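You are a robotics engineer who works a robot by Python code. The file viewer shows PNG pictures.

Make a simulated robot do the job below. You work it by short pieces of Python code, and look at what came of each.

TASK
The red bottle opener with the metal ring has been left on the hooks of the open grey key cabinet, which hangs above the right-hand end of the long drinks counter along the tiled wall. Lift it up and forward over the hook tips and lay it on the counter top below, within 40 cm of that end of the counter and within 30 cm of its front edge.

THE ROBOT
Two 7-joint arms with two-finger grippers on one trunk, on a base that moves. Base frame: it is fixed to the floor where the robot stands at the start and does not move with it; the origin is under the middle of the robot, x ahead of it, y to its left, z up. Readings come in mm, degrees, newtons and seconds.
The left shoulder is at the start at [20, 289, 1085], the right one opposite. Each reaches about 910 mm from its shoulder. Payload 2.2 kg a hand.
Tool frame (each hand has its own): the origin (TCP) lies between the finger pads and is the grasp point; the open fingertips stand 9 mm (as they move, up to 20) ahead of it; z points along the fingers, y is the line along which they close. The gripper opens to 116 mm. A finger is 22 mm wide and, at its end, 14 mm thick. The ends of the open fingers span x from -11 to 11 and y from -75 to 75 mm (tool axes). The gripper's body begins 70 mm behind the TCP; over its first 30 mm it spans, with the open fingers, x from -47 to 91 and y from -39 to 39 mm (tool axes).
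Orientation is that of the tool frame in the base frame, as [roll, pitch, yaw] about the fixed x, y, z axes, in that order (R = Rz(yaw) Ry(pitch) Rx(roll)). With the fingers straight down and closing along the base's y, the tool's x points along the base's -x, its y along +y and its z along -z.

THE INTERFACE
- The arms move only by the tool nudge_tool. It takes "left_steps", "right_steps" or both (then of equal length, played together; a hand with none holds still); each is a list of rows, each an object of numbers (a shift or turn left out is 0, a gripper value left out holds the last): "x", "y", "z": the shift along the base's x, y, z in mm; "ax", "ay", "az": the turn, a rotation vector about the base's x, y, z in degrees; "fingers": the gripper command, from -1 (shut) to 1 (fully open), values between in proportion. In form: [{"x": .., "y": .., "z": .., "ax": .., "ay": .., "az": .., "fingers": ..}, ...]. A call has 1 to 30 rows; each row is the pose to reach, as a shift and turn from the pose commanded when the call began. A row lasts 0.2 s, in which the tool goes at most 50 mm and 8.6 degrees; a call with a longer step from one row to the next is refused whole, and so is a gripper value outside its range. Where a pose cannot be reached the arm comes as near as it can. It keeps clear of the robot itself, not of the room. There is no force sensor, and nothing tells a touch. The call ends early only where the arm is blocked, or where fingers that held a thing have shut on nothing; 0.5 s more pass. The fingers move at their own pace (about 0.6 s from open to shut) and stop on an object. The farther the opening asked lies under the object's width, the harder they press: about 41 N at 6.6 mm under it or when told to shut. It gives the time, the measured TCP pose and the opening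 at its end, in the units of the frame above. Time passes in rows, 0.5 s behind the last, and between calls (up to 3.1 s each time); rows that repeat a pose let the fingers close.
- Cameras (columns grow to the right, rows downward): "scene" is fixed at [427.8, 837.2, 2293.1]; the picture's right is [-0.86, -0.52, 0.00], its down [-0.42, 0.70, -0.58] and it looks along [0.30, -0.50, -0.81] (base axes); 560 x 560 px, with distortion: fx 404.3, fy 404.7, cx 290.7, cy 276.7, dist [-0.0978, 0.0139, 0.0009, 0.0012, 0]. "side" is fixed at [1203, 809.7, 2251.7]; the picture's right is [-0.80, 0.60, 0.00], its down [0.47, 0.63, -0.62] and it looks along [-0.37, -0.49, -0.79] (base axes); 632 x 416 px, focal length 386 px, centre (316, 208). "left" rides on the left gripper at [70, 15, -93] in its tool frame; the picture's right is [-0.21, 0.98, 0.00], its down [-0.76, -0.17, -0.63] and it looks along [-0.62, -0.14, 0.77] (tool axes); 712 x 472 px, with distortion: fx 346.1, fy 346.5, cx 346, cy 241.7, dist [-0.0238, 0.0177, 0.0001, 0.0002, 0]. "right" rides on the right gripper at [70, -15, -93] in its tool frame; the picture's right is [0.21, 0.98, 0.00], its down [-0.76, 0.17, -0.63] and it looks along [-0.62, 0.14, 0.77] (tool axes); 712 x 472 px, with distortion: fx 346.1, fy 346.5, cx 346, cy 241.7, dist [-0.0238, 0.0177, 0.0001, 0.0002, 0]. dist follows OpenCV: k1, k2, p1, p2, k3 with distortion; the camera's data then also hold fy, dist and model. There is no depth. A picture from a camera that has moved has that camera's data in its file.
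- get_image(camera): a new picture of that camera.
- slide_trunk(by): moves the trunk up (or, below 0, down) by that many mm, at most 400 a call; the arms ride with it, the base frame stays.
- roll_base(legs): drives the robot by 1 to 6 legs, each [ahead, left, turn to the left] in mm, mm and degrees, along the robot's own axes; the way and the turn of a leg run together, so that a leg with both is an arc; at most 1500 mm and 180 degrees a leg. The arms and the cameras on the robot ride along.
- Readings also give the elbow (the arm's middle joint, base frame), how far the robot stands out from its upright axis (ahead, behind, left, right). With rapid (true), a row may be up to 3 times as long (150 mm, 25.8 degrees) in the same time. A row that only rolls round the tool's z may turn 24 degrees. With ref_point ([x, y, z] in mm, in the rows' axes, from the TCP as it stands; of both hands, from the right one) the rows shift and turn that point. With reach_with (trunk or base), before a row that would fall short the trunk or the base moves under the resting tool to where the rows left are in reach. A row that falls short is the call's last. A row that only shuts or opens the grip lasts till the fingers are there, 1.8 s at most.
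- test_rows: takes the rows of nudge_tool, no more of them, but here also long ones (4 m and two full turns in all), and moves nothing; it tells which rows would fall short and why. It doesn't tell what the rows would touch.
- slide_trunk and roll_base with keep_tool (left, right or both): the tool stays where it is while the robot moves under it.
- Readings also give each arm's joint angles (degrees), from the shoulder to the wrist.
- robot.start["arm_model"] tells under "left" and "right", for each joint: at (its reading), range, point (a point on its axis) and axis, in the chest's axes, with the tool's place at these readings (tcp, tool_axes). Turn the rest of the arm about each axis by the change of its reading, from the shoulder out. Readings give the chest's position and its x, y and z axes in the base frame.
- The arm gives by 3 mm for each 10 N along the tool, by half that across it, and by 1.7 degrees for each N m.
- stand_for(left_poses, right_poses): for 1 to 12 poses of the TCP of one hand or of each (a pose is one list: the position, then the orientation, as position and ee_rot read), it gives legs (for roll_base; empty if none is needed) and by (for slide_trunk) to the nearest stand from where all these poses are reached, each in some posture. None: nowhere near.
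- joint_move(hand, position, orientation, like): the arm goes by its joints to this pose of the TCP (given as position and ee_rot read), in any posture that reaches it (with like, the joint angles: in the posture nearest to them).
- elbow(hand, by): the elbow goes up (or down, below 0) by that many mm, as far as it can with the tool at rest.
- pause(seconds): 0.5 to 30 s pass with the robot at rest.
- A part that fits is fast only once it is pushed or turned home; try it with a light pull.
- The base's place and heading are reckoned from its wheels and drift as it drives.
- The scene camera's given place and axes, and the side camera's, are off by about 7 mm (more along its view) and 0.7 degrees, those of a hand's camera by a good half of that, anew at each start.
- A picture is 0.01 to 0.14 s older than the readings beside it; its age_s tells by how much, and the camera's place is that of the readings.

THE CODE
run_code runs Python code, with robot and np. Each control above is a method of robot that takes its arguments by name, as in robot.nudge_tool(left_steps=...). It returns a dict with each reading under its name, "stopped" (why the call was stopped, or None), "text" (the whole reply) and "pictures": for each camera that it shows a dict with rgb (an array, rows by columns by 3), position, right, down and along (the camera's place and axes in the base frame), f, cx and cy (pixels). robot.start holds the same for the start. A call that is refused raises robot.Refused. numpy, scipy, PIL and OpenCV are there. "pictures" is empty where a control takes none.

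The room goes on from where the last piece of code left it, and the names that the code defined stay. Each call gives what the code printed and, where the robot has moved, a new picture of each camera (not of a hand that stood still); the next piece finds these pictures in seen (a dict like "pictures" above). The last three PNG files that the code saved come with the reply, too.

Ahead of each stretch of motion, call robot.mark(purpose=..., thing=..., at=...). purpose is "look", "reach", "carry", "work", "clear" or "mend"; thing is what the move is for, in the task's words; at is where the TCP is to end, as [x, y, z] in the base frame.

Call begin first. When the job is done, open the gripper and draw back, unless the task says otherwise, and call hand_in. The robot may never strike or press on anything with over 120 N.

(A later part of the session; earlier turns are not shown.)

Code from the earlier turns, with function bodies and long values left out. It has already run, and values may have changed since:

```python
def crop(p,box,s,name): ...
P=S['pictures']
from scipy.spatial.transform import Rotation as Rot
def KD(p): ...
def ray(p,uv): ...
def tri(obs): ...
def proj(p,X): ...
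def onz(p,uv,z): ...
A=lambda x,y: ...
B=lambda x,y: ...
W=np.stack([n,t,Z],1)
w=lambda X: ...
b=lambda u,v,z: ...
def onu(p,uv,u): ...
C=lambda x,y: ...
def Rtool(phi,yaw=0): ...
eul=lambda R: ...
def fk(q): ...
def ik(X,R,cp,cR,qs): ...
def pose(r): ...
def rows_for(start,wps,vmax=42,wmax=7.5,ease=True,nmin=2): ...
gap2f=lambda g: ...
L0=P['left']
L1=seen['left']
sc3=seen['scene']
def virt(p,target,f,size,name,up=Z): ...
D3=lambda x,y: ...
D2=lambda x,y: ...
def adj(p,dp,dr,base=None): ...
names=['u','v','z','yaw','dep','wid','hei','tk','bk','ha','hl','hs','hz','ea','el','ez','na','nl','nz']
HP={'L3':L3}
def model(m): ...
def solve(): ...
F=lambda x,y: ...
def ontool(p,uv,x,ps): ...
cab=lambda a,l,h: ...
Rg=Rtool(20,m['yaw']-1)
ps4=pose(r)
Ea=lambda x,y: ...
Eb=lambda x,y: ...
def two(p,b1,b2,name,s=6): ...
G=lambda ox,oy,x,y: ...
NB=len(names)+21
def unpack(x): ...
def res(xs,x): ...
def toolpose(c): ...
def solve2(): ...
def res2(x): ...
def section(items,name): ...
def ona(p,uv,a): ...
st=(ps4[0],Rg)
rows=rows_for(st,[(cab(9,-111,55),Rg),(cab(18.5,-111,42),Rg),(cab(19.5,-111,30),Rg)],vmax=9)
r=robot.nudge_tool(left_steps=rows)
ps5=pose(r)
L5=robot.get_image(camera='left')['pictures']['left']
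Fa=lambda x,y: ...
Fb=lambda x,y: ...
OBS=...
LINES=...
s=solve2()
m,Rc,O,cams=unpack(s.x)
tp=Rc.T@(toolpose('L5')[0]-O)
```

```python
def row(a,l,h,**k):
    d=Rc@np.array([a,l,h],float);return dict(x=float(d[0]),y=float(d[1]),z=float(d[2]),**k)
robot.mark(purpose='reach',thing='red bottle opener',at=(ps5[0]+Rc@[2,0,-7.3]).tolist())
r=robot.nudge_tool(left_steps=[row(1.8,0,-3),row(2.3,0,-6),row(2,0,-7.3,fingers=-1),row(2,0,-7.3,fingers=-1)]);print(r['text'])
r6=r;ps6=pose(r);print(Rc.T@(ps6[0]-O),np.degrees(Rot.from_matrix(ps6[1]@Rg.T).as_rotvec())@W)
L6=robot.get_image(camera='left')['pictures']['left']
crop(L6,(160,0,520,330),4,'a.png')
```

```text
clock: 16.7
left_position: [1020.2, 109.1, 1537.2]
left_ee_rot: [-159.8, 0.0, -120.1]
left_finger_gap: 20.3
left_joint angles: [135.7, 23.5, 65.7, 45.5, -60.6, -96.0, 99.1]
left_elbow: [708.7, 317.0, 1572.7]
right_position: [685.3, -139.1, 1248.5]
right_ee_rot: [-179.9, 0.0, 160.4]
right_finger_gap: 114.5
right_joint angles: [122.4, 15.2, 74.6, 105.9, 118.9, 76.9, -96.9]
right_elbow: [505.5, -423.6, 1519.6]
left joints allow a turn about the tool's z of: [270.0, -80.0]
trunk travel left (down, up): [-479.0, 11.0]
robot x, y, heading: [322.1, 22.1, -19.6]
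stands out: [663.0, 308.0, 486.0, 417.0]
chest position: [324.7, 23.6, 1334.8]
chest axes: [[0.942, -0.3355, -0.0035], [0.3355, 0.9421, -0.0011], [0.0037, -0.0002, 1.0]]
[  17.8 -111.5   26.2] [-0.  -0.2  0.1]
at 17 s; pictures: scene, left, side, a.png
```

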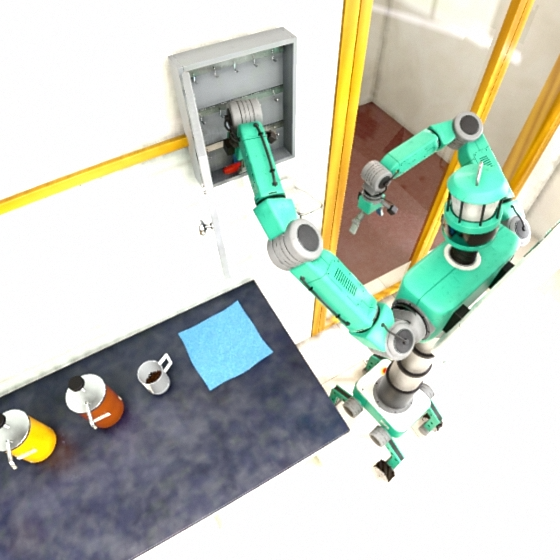

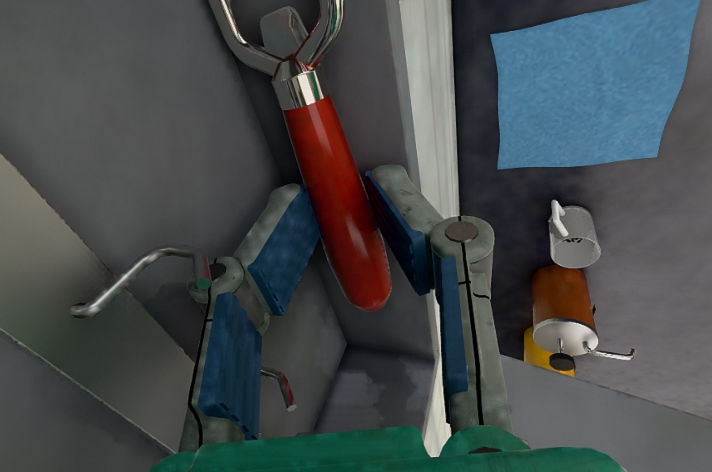

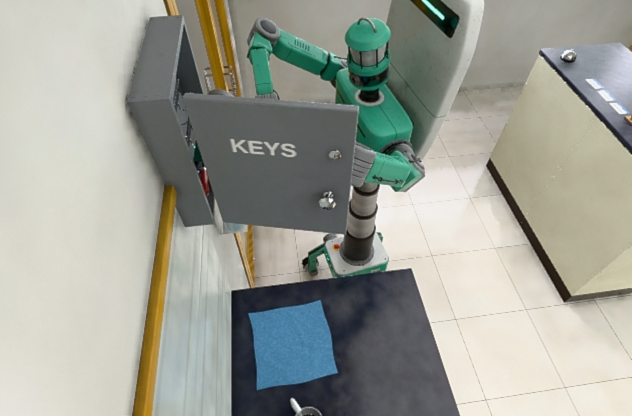

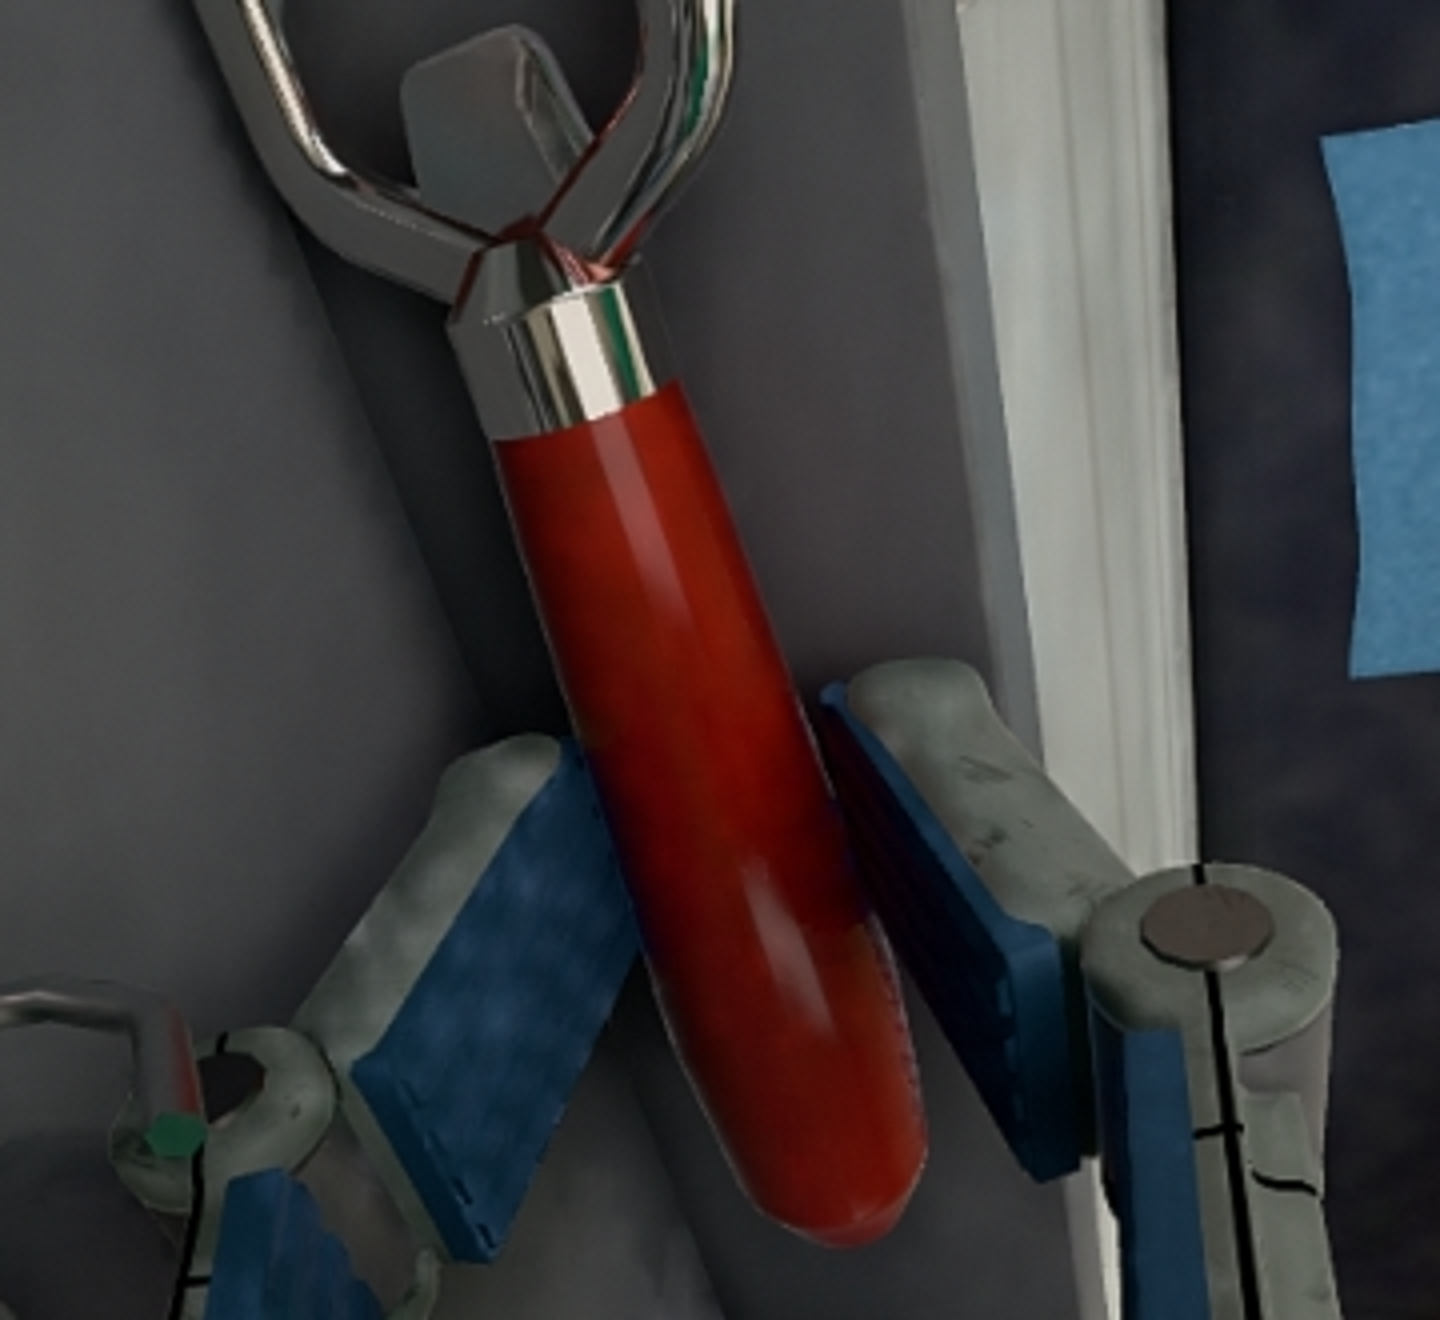

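```python
robot.mark(purpose='carry',thing='red bottle opener',at=(ps6[0]+Rc@[-6,0,20]).tolist())
r=robot.nudge_tool(left_steps=[row(-1,0,5),row(-3,0,13),row(-6,0,20)]);print(r['text'])
r7=r;ps7=pose(r);print(Rc.T@(ps7[0]-O))
L7=robot.get_image(camera='left')['pictures']['left']
crop(L7,(160,0,520,330),4,'a.png')
```

```text
clock: 17.7
left_position: [1015.7, 111.7, 1555.5]
left_ee_rot: [-159.8, -0.3, -120.2]
left_finger_gap: 20.3
left_joint angles: [136.6, 21.9, 65.5, 41.7, -59.9, -98.3, 97.4]
left_elbow: [706.1, 304.8, 1579.5]
right_position: [685.8, -139.1, 1248.5]
right_ee_rot: [-179.9, 0.0, 160.4]
right_finger_gap: 114.5
right_joint angles: [122.5, 15.2, 74.6, 106.1, 118.9, 76.9, -96.8]
right_elbow: [507.6, -421.9, 1520.1]
left joints allow a turn about the tool's z of: [270.0, -80.0]
trunk travel left (down, up): [-479.0, 11.0]
robot x, y, heading: [322.2, 22.1, -19.6]
stands out: [658.0, 308.0, 476.0, 417.0]
chest position: [324.9, 21.8, 1333.9]
chest axes: [[0.9421, -0.3354, -0.0042], [0.3354, 0.9421, -0.0013], [0.0044, -0.0002, 1.0]]
[  12.6 -111.4   44.5]
at 18 s; pictures: scene, left, side, a.png
```

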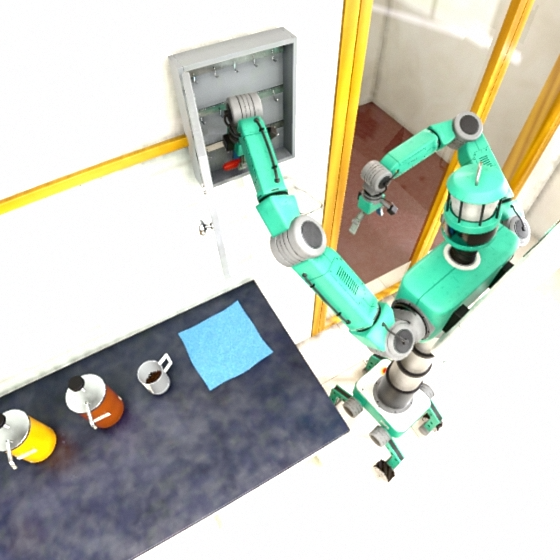

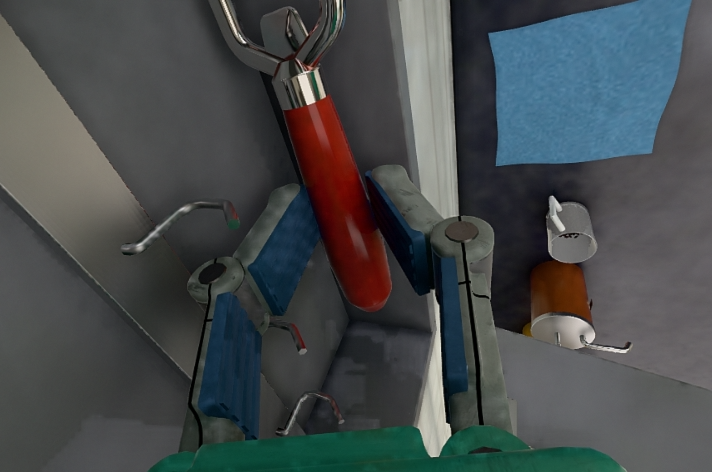

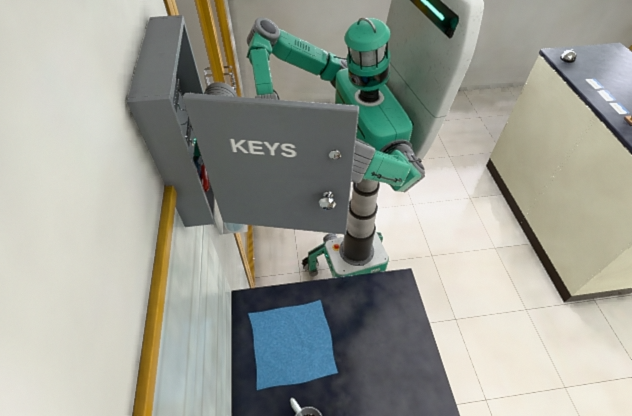

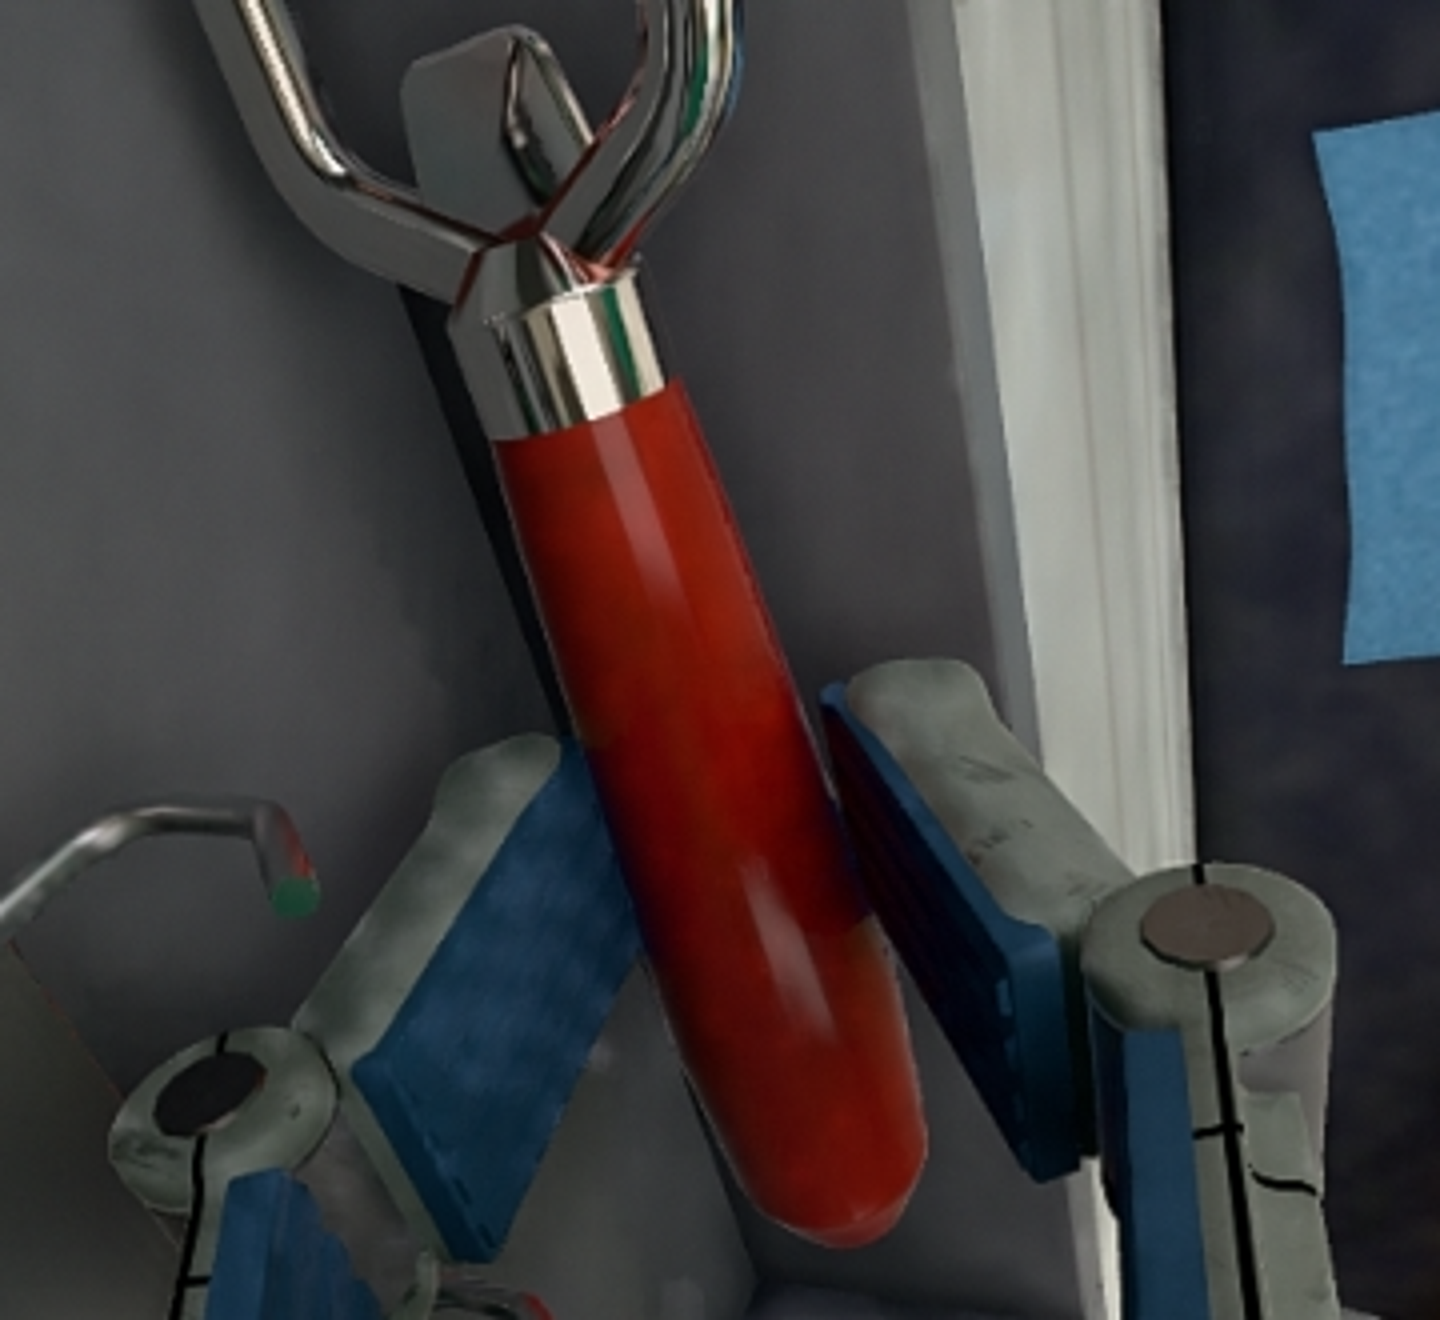

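```python
e=s.x[len(names):NB]
hc=lambda p,old=False:adj(p,e[12:15],e[15:18],e[18:21] if old else None)
cL0,cL1,cL7=hc(L0,True),hc(L1,True),hc(L7)
CL={'c1':[(cams['sc'],(238,301)),(cams['sd'],(248,312)),(cL1,(307,338)),(cams['L3'],(574,42)),(cams['L4'],(472,34)),(cL7,(487.5,32.5))],
'c2':[(cams['sc'],(272,351)),(cams['sd'],(320,300)),(cL1,(331,246)),(cL0,(324,383))],
'c3':[(cams['sc'],(211,390)),(cams['sd'],(337,373)),(cL1,(477,270)),(cams['L2'],(443,131)),(cams['L4'],(630,149)),(cL7,(652,153))],
'c4':[(cams['sc'],(179,334)),(cams['sd'],(257,389)),(cL1,(422,353)),(cams['L2'],(359,97)),(cams['L3'],(559,175)),(cams['L4'],(483,162)),(cL7,(495.5,165.5))],
'front corner':[(cams['sc'],(350,430)),(cams['sd'],(412,269))]}
for k,v in CL.items(): X,er=tri(v);print(k,w(X),er)
for c,q in [(cams['sc'],(350,430)),(cams['sc'],(134,559)),(cams['sc'],(253,280)),(cams['sd'],(412,269)),(cams['sd'],(457,415)),(cL0,(520,0)),(cL0,(711,76)),(cL0,(327,0)),(cL0,(234,438))]: print(w(onz(c,q,900)))
cR=np.array(r['chest axes']).T;cp=np.array(r['chest position'])
def segd(a,b_,p):
    tt=np.linspace(0,1,30)[:,None];Q=w(a+tt*(b_-a));A_=np.array([520,790]);B_=np.array([825,715])
    k=np.clip((Q[:,:2]-A_)@(B_-A_)/((B_-A_)@(B_-A_)),0,1);dd=np.linalg.norm(Q[:,:2]-A_-k[:,None]*(B_-A_),axis=1)
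    return np.hypot(dd,np.maximum(0,1500-Q[:,2])).min()
Rp=Rtool(15,25)
wps=[(cab(-25,-113,56),Rg),(b(745,572,1535),Rg),(b(695,565,1380),Rtool(19,0)),(b(600,630,1150),Rtool(17,10)),(b(420,770,1030),Rtool(15,22)),(b(375,800,975),Rp)]
rows=rows_for((ps7[0],Rg),wps,vmax=40);print(len(rows))
q=np.array(r['left_joint angles'])
for k in rows[::2]+rows[-1:]:
    X=ps7[0]+[k['x'],k['y'],k['z']];R_=Rot.from_rotvec(np.radians([k['ax'],k['ay'],k['az']])).as_matrix()@Rg
    q,er,js=ik(X,R_,cp,cR,q);print(w(X),q,round(er,1),w(js[3]),round(segd(js[3],js[5],0)))
print(robot.test_rows(left_steps=rows)['text'])
```

```text
c1 [828.9 671.9 877.4] [4.0, 3.5, 1.7, 0.9, 0.4, 2.0]
c2 [556.9 660.  876.9] [2.8, 1.8, 1.7, 0.4]
c3 [537.3 929.3 876.6] [3.2, 2.0, 1.1, 1.8, 1.8, 0.9]
c4 [810.9 942.2 876.2] [3.8, 0.9, 1.1, 0.9, 1.6, 1.3, 1.7]
front corner [166.5 577.4 871.9] [2.3, 2.3]
[163.6 582.4 900. ]
[ 168.5 1347.4  900. ]
[871.3 577.5 900. ]
[175.8 594.1 900. ]
[ 191.  1115.9  900. ]
[170.8 656.2 900. ]
[172.4 765.  900. ]
[194.5 574.  900. ]
[685.  571.3 900. ]
23
[ 819.6  586.  1563.6] [138.1  23.7  65.5  45.  -59.8 -98.8  98.6] 0.0 [ 462.3  618.  1582.8] 142
[ 753.6  573.9 1544.2] [145.3  35.6  65.4  70.7 -59.4 -95.5 111. ] 0.0 [ 400.7  677.5 1584.5] 146
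[ 720.5  567.1 1479.6] [146.7  44.4  63.7  89.8 -61.7 -89.4 120. ] 0.0 [ 370.5  718.8 1561.2] 133
[ 699.8  564.7 1396.5] [145.1  51.2  60.5 104.9 -66.8 -82.5 127.9] 0.0 [ 355.9  749.  1530.5] 125
[ 676.   571.7 1319.6] [142.8  57.5  56.4 116.4 -74.  -77.2 134.7] 0.0 [ 341.5  773.5 1497.8] 121
[ 648.5  591.4 1241.7] [139.6  64.8  50.9 125.4 -84.  -73.5 141. ] 0.0 [ 321.9  796.8 1456.9] 129
[ 616.1  617.9 1173.6] [136.4  73.4  45.4 131.4 -94.8 -72.2 144.9] 0.0 [ 291.3  815.6 1410.4] 164
[ 574.6  649.1 1125.2] [ 134.4   85.4   41.9  135.5 -103.8  -75.   143.9] 0.0 [ 238.6  826.  1353.3] 211
[ 517.5  694.6 1090.6] [ 129.7  103.8   46.2  137.7 -110.5  -81.7  134.3] 0.0 [ 152.1  809.9 1276.9] 244
[ 456.2  743.1 1057.3] [ 122.6  119.6   52.6  136.5 -114.5  -82.7  121.9] 0.0 [  70.9  766.3 1233.6] 276
[ 403.5  781.4 1012.4] [ 117.5  129.8   53.2  132.3 -118.3  -77.   112.5] 0.0 [  18.7  724.3 1219.7] 333
[375. 800. 975.] [ 116.   134.2   50.4  128.1 -121.   -71.6  107.9] 0.0 [  -0.7  703.4 1213.6] 378
[375. 800. 975.] [ 116.   134.2   50.4  128.1 -121.   -71.6  107.9] 0.0 [  -0.7  703.3 1213.6] 378
every row is in reach
at 18 s; pictures: scene, side
```

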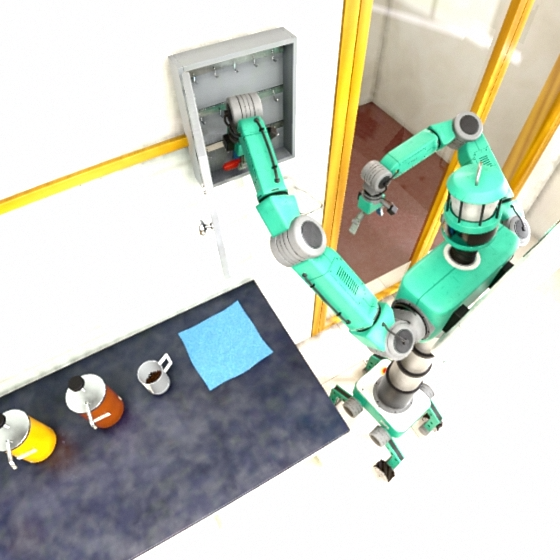

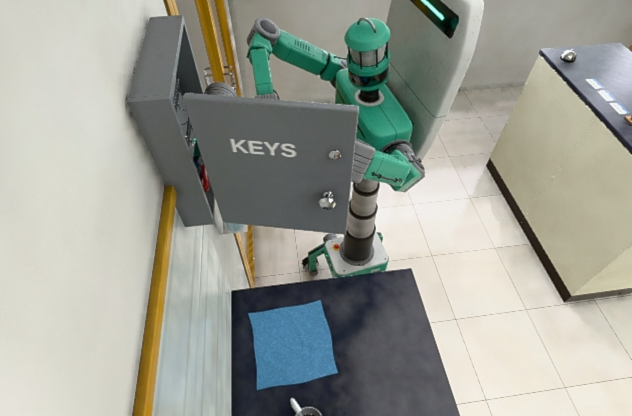

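```python
Xa=b(350,790,945)
wps=[(cab(-25,-112,55),Rg),(b(745,560,1540),Rg),(b(690,535,1380),Rtool(19,0)),(b(600,605,1150),Rtool(17,10)),(b(405,755,1020),Rtool(15,22)),(Xa,Rp)]
rows=rows_for((ps7[0],Rg),wps,vmax=38);print(len(rows))
for k in rows[:5]: print(Rc.T@(ps7[0]+[k['x'],k['y'],k['z']]-O))
tr=robot.test_rows(left_steps=rows)['text'];print(tr)
if 'every row is in reach' in tr:
    robot.mark(purpose='carry',thing='red bottle opener',at=b(350,790,902).tolist())
    r=robot.nudge_tool(left_steps=rows);print(r['text'])
    r8=r;ps8=pose(r);print(w(ps8[0]),w(r['left_elbow']))
    L8=robot.get_image(camera='left')['pictures']['left']
    crop(L8,(0,0,712,472),2,'a.png')
```

```text
26
[  -4.4 -109.6   51.5]
[ -31.3 -114.7   54.5]
[ -65.1 -131.    40.5]
[ -86.9 -141.7   19.5]
[-101.8 -149.   -10.5]
every row is in reach
clock: 23.9
left_position: [686.4, 524.3, 943.6]
left_ee_rot: [-165.0, 0.0, -93.8]
left_finger_gap: 20.3
left_joint angles: [108.6, 134.5, 47.6, 128.5, -124.0, -62.6, 109.9]
left_elbow: [321.0, 619.5, 1240.2]
right_position: [685.9, -139.0, 1248.3]
right_ee_rot: [-179.9, -0.1, 160.4]
right_finger_gap: 114.5
right_joint angles: [122.2, 15.5, 74.4, 105.7, 118.8, 76.9, -97.4]
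right_elbow: [509.0, -423.2, 1522.5]
left joints allow a turn about the tool's z of: [360.0, -70.0]
trunk travel left (down, up): [-479.0, 11.0]
robot x, y, heading: [322.1, 22.1, -19.6]
stands out: [448.0, 309.0, 656.0, 416.0]
chest position: [322.3, 25.4, 1334.3]
chest axes: [[0.9421, -0.3354, -0.0018], [0.3354, 0.9421, -0.003], [0.0027, 0.0022, 1.0]]
[350.3 789.5 943.6] [ -15.9  697.5 1240.2]
at 24 s; pictures: scene, left, side, a.png
```

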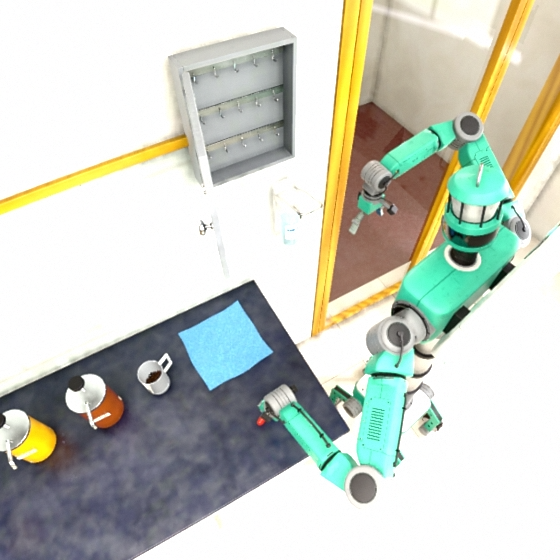

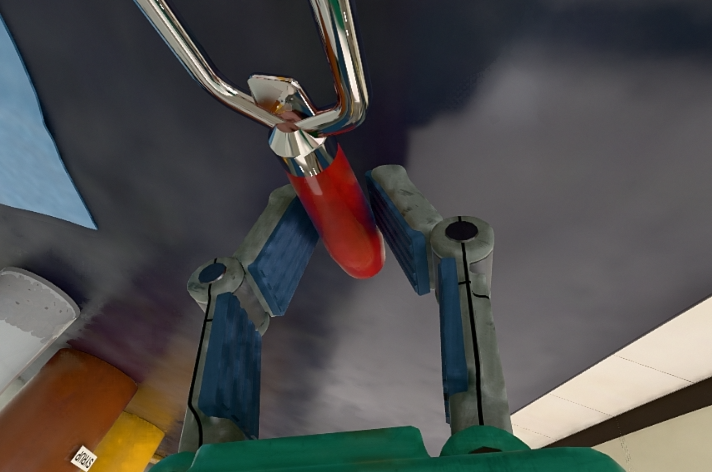

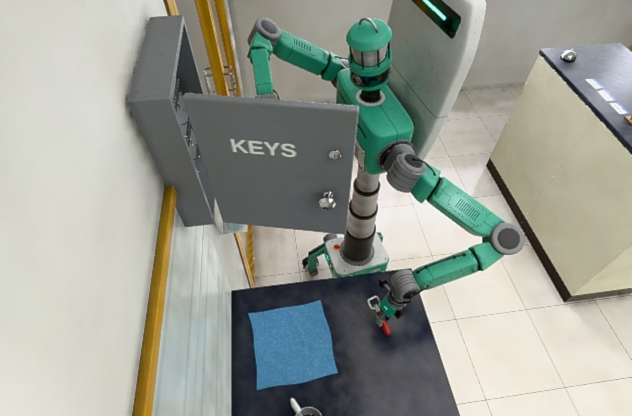

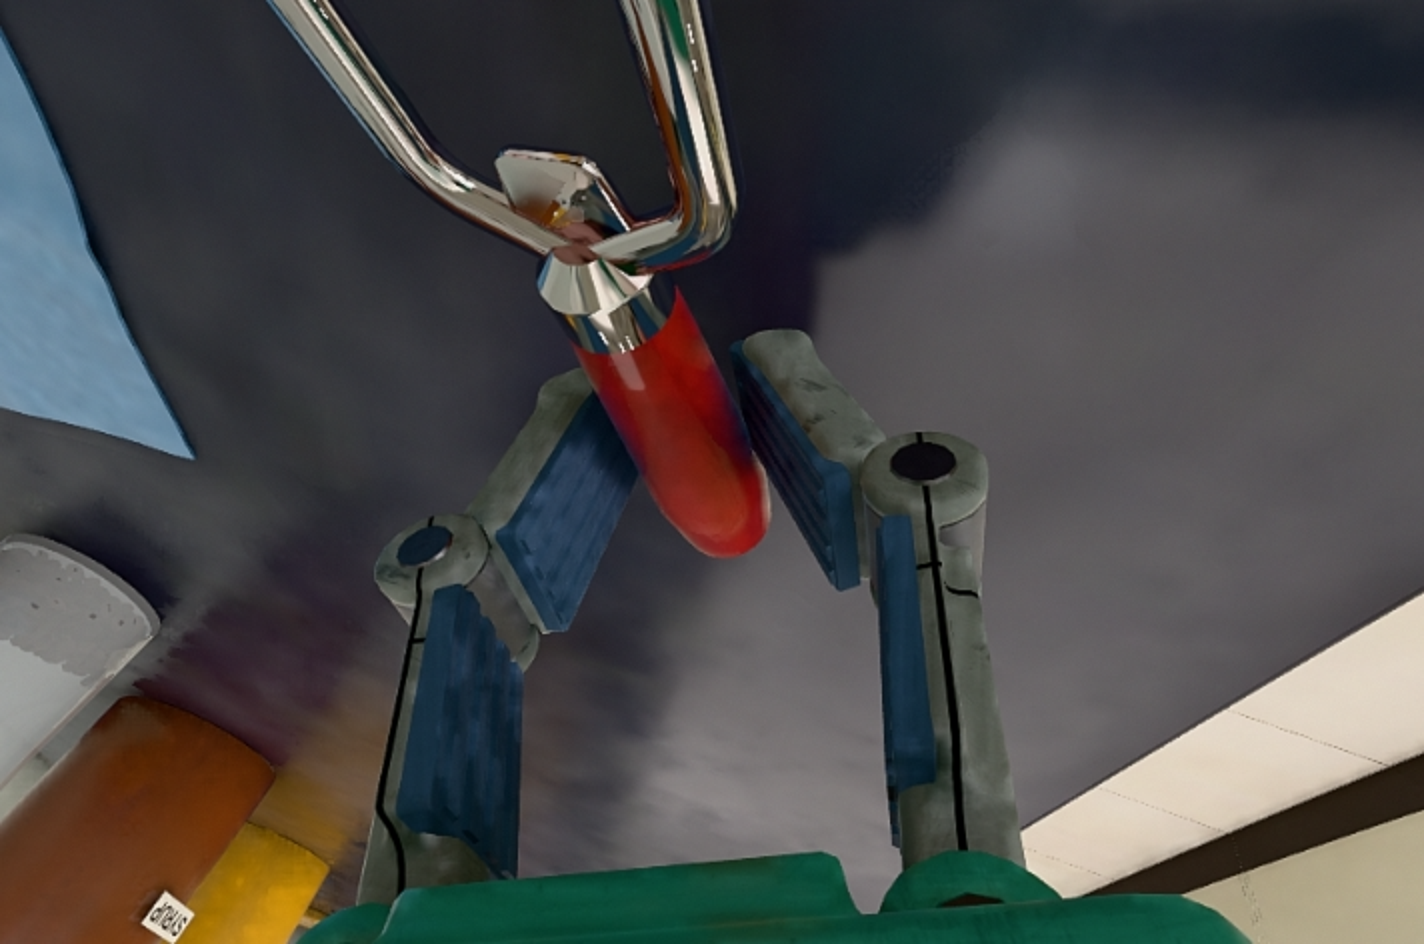

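```python
cT=cams['T']
def bywidth(q1,q2,dia):
    o,d1=ray(cT,q1);_,d2=ray(cT,q2);an=np.arccos(d1@d2);d=(d1+d2)/np.linalg.norm(d1+d2);return o+d*dia/2/np.sin(an/2)
n7=bywidth((160+497/4-.5,442/4-.5),(160+680/4-.5,378/4-.5),15.3);n8=bywidth((575/2-.5,345/2-.5),(678/2-.5,287/2-.5),15.3)
def endpt(nk,q,L=89):
    o,d=ray(cT,q);bb=d@(o-nk);cc=(o-nk)@(o-nk)-L*L;return o+d*(-bb+np.sqrt(bb*bb-cc))
e7=endpt(n7,(373,308));e8=endpt(n8,(362,268))
print(n7,e7,n8,e8)
for a_,b_ in((n7,e7),(n8,e8)): print(np.degrees(np.arctan2(b_[2]-a_[2],a_[0]-b_[0])))
cL8=hc(L8)
X,er=tri(CL['c3']+[(cL8,(96.5,229))]*3);print(w(X),er)
X,er=tri([(cams['L4'],(630,149)),(cL7,(652,153)),(cL8,(96.5,229))]);print(w(X),er)
for z in (870,875,880):
    print(z,[w(onz(c,q,z))[:2] for c,q in [(cL8,(511,415)),(cL8,(711,294)),(cL0,(520,0)),(cL0,(711,69)),(cL1,(490,0)),(cL1,(711,85)),(cams['sc'],(350,430)),(cams['sc'],(134,559))]])
L8b=robot.get_image(camera='left')['pictures']['left']
crop(L8b,(200,60,460,320),4,'b.png')
crop(seen['side'],(350,260,440,350),10,'a.png')
```

```text
[35.3 -3.5 24.2] [-52.7   2.   11.6] [29.5 -0.8 -4.8] [-50.   -1.6  35.2]
-8.170012529988695
26.713943437600147
[537.8 928.4 879.3] [2.9, 3.3, 2.5, 2.7, 1.3, 0.5, 1.8, 1.8, 1.8]
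[538.4 928.1 881. ] [0.9, 0.2, 0.7]
870 [array([ 167.3, 1005.6]), array([166.4, 817. ]), array([169.4, 668.6]), array([168.5, 791.6]), array([167.2, 739.9]), array([ 170.2, 1054. ]), array([167.9, 574.8]), array([ 172.9, 1356.3])]
875 [array([173. , 996.2]), array([172.1, 813.7]), array([169.6, 666.6]), array([168.7, 786.6]), array([167.3, 738.2]), array([ 170.3, 1048.9]), array([167.2, 576.1]), array([ 172.2, 1354.9])]
880 [array([178.6, 986.7]), array([177.8, 810.3]), array([169.9, 664.5]), array([169. , 781.7]), array([167.4, 736.4]), array([ 170.4, 1043.8]), array([166.5, 577.3]), array([ 171.4, 1353.4])]
at 24 s; pictures: b.png, a.png
```

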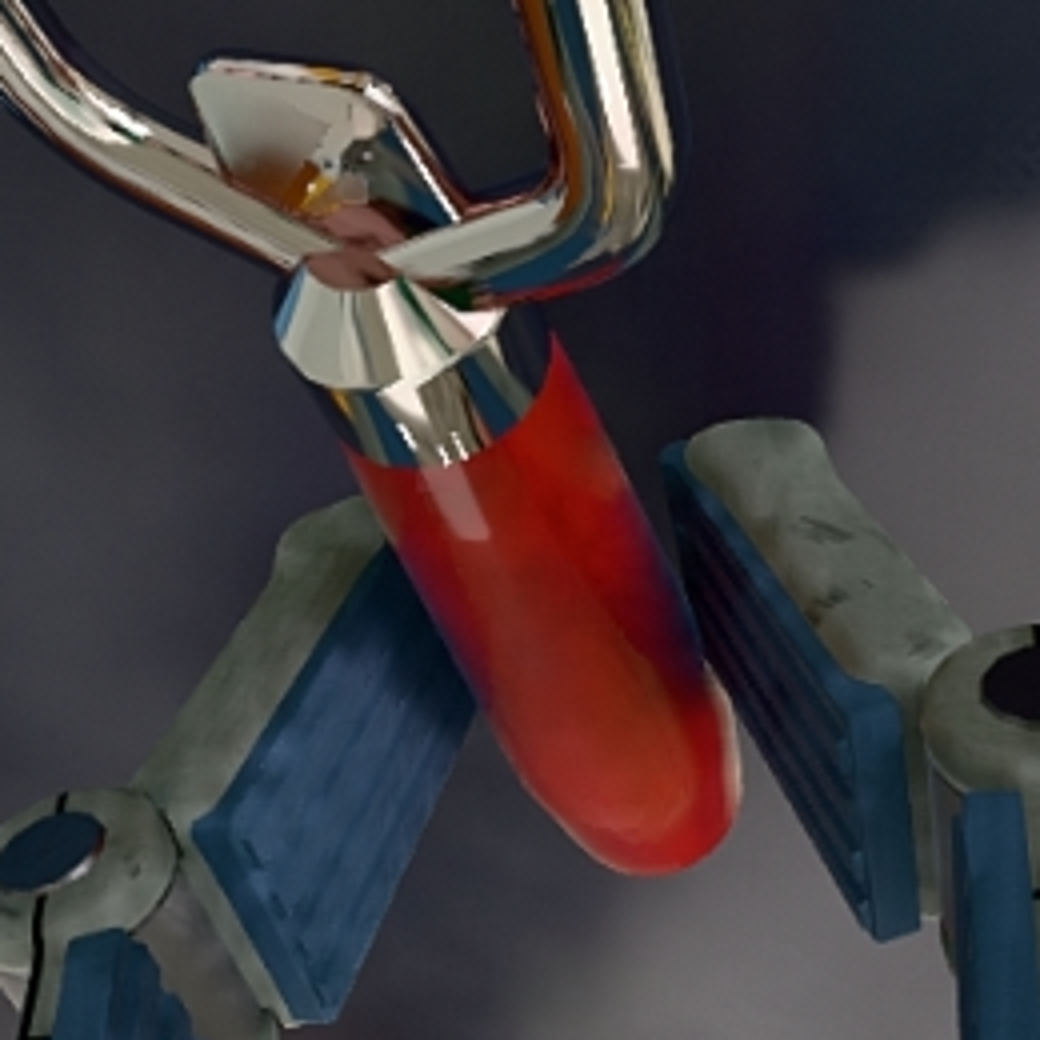

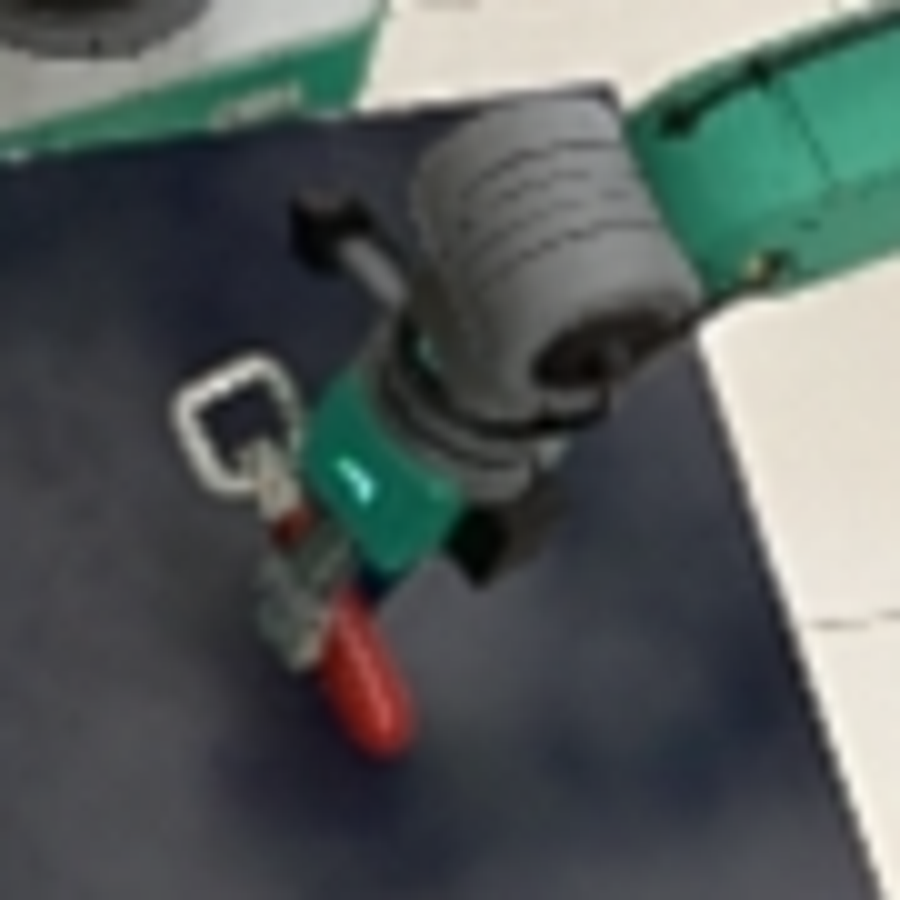

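```python
Rq=Rtool(7,25)@Rot.from_euler('y',-15,degrees=True).as_matrix()
Xq=b(350,790,902)
rows=rows_for((ps8[0],Rp),[(b(350,790,918),Rq),(Xq,Rq)],vmax=8,wmax=5);print(len(rows))
tr=robot.test_rows(left_steps=rows)['text'];print(tr)
if 'every row is in reach' in tr:
    robot.mark(purpose='carry',thing='red bottle opener',at=Xq.tolist())
    r=robot.nudge_tool(left_steps=rows);print(r['text'])
    r9=r;ps9=pose(r);print(w(ps9[0]),w(r['left_elbow']))
    L9=robot.get_image(camera='left')['pictures']['left']
    crop(L9,(160,0,520,330),4,'a.png')
```

```text
8
every row is in reach
clock: 25.9
left_position: [687.3, 524.8, 904.3]
left_ee_rot: [-172.6, 15.3, -91.7]
left_finger_gap: 20.3
left_joint angles: [114.5, 122.9, 31.7, 127.3, -142.3, -74.1, 129.8]
left_elbow: [393.6, 635.4, 1234.5]
right_position: [685.7, -139.7, 1248.3]
right_ee_rot: [-179.9, -0.1, 160.4]
right_finger_gap: 114.5
right_joint angles: [122.2, 15.4, 74.5, 105.8, 118.8, 76.9, -97.3]
right_elbow: [509.0, -423.2, 1522.5]
left joints allow a turn about the tool's z of: [330.0, -60.0]
trunk travel left (down, up): [-479.0, 11.0]
robot x, y, heading: [322.1, 22.1, -19.6]
stands out: [448.0, 309.0, 684.0, 417.0]
chest position: [320.9, 23.9, 1333.7]
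chest axes: [[0.942, -0.3355, -0.002], [0.3355, 0.942, -0.0022], [0.0026, 0.0014, 1.0]]
[350.8 790.4 904.3] [  40.1  746.4 1234.5]
at 26 s; pictures: scene, left, side, a.png
```

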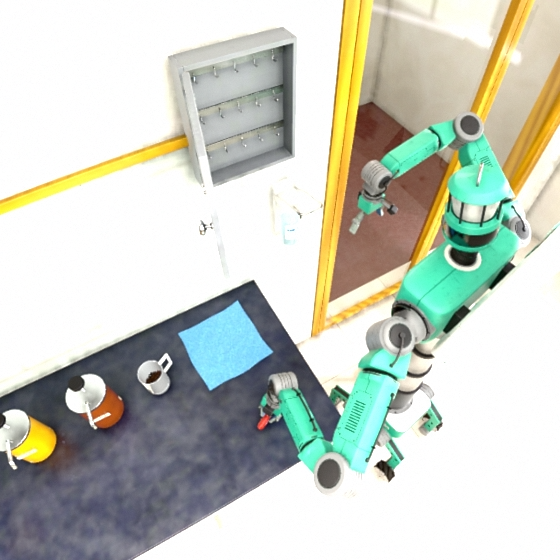

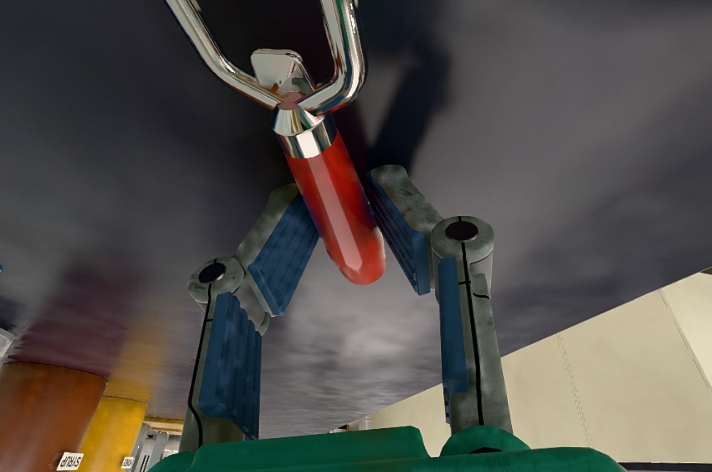

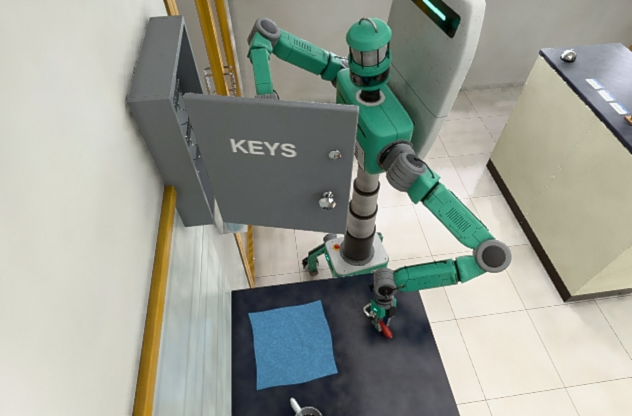

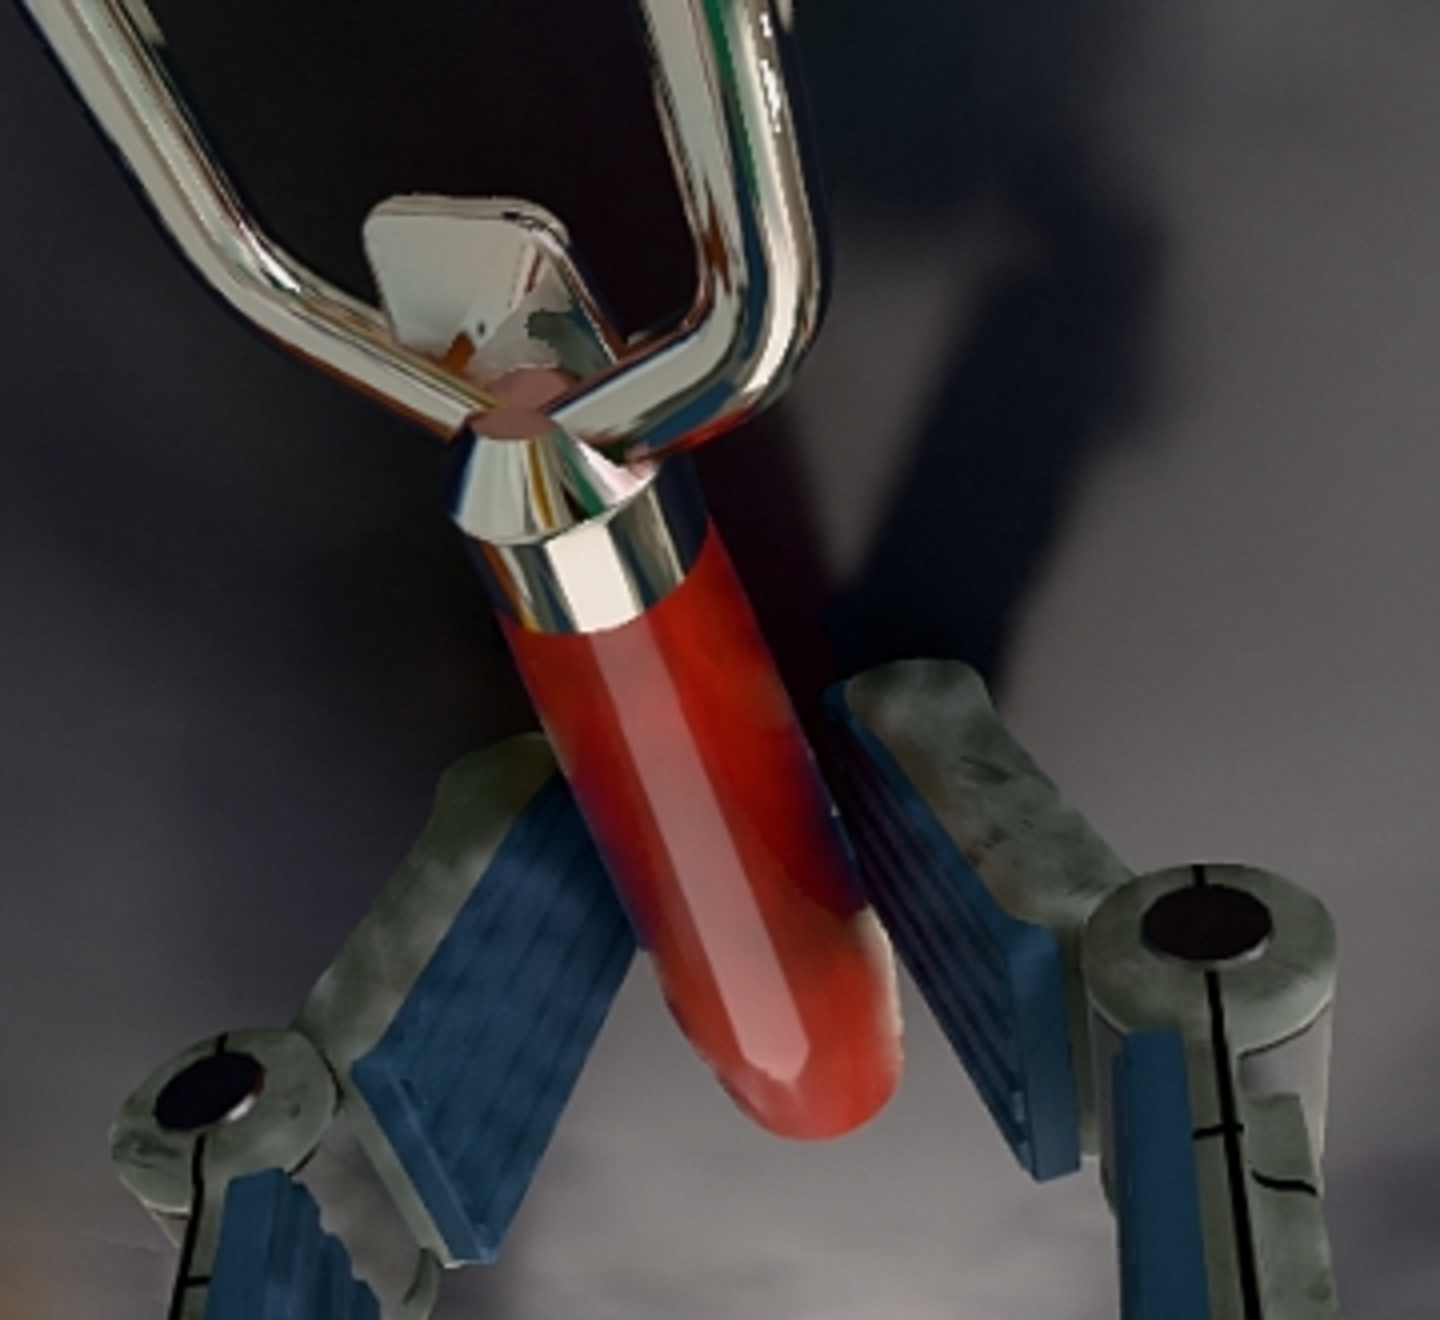

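```python
Xe=ps9[0]+b(-15,0,140)
rows=[dict(fingers=gap2f(26)),dict(z=1.,fingers=gap2f(44)),dict(z=4.,fingers=gap2f(56))]
for f_ in (.11,.28,.52,.76,.93,1.):
    d=(Xe-ps9[0])*f_;rows.append(dict(x=float(d[0]),y=float(d[1]),z=float(d[2]),fingers=1. if f_>.2 else gap2f(70)))
tr=robot.test_rows(left_steps=rows)['text'];print(tr)
if 'every row is in reach' in tr:
    robot.mark(purpose='clear',thing='red bottle opener',at=Xe.tolist())
    r=robot.nudge_tool(left_steps=rows);print(r['text'])
    sdE=robot.get_image(camera='side')['pictures']['side'];scE=robot.get_image(camera='scene')['pictures']['scene']
    crop(sdE,(220,250,470,416),5,'a.png')
```

```text
every row is in reach
clock: 28.6
left_position: [671.1, 530.9, 1042.1]
left_ee_rot: [-172.8, 14.8, -91.8]
left_finger_gap: 114.4
left_joint angles: [106.9, 130.8, 62.1, 140.8, -125.0, -90.5, 119.8]
left_elbow: [341.3, 629.0, 1258.0]
right_position: [685.8, -139.1, 1248.3]
right_ee_rot: [-179.9, -0.1, 160.4]
right_finger_gap: 114.5
right_joint angles: [122.1, 15.5, 74.4, 105.8, 118.7, 76.8, -97.3]
right_elbow: [508.2, -421.4, 1518.8]
left joints allow a turn about the tool's z of: [360.0, -70.0]
trunk travel left (down, up): [-479.0, 11.0]
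robot x, y, heading: [322.1, 22.1, -19.6]
stands out: [447.0, 309.0, 661.0, 416.0]
chest position: [322.9, 25.1, 1333.8]
chest axes: [[0.9421, -0.3354, -0.0018], [0.3354, 0.9421, -0.0028], [0.0027, 0.002, 1.0]]
at 29 s; pictures: scene, left, side, a.png
```

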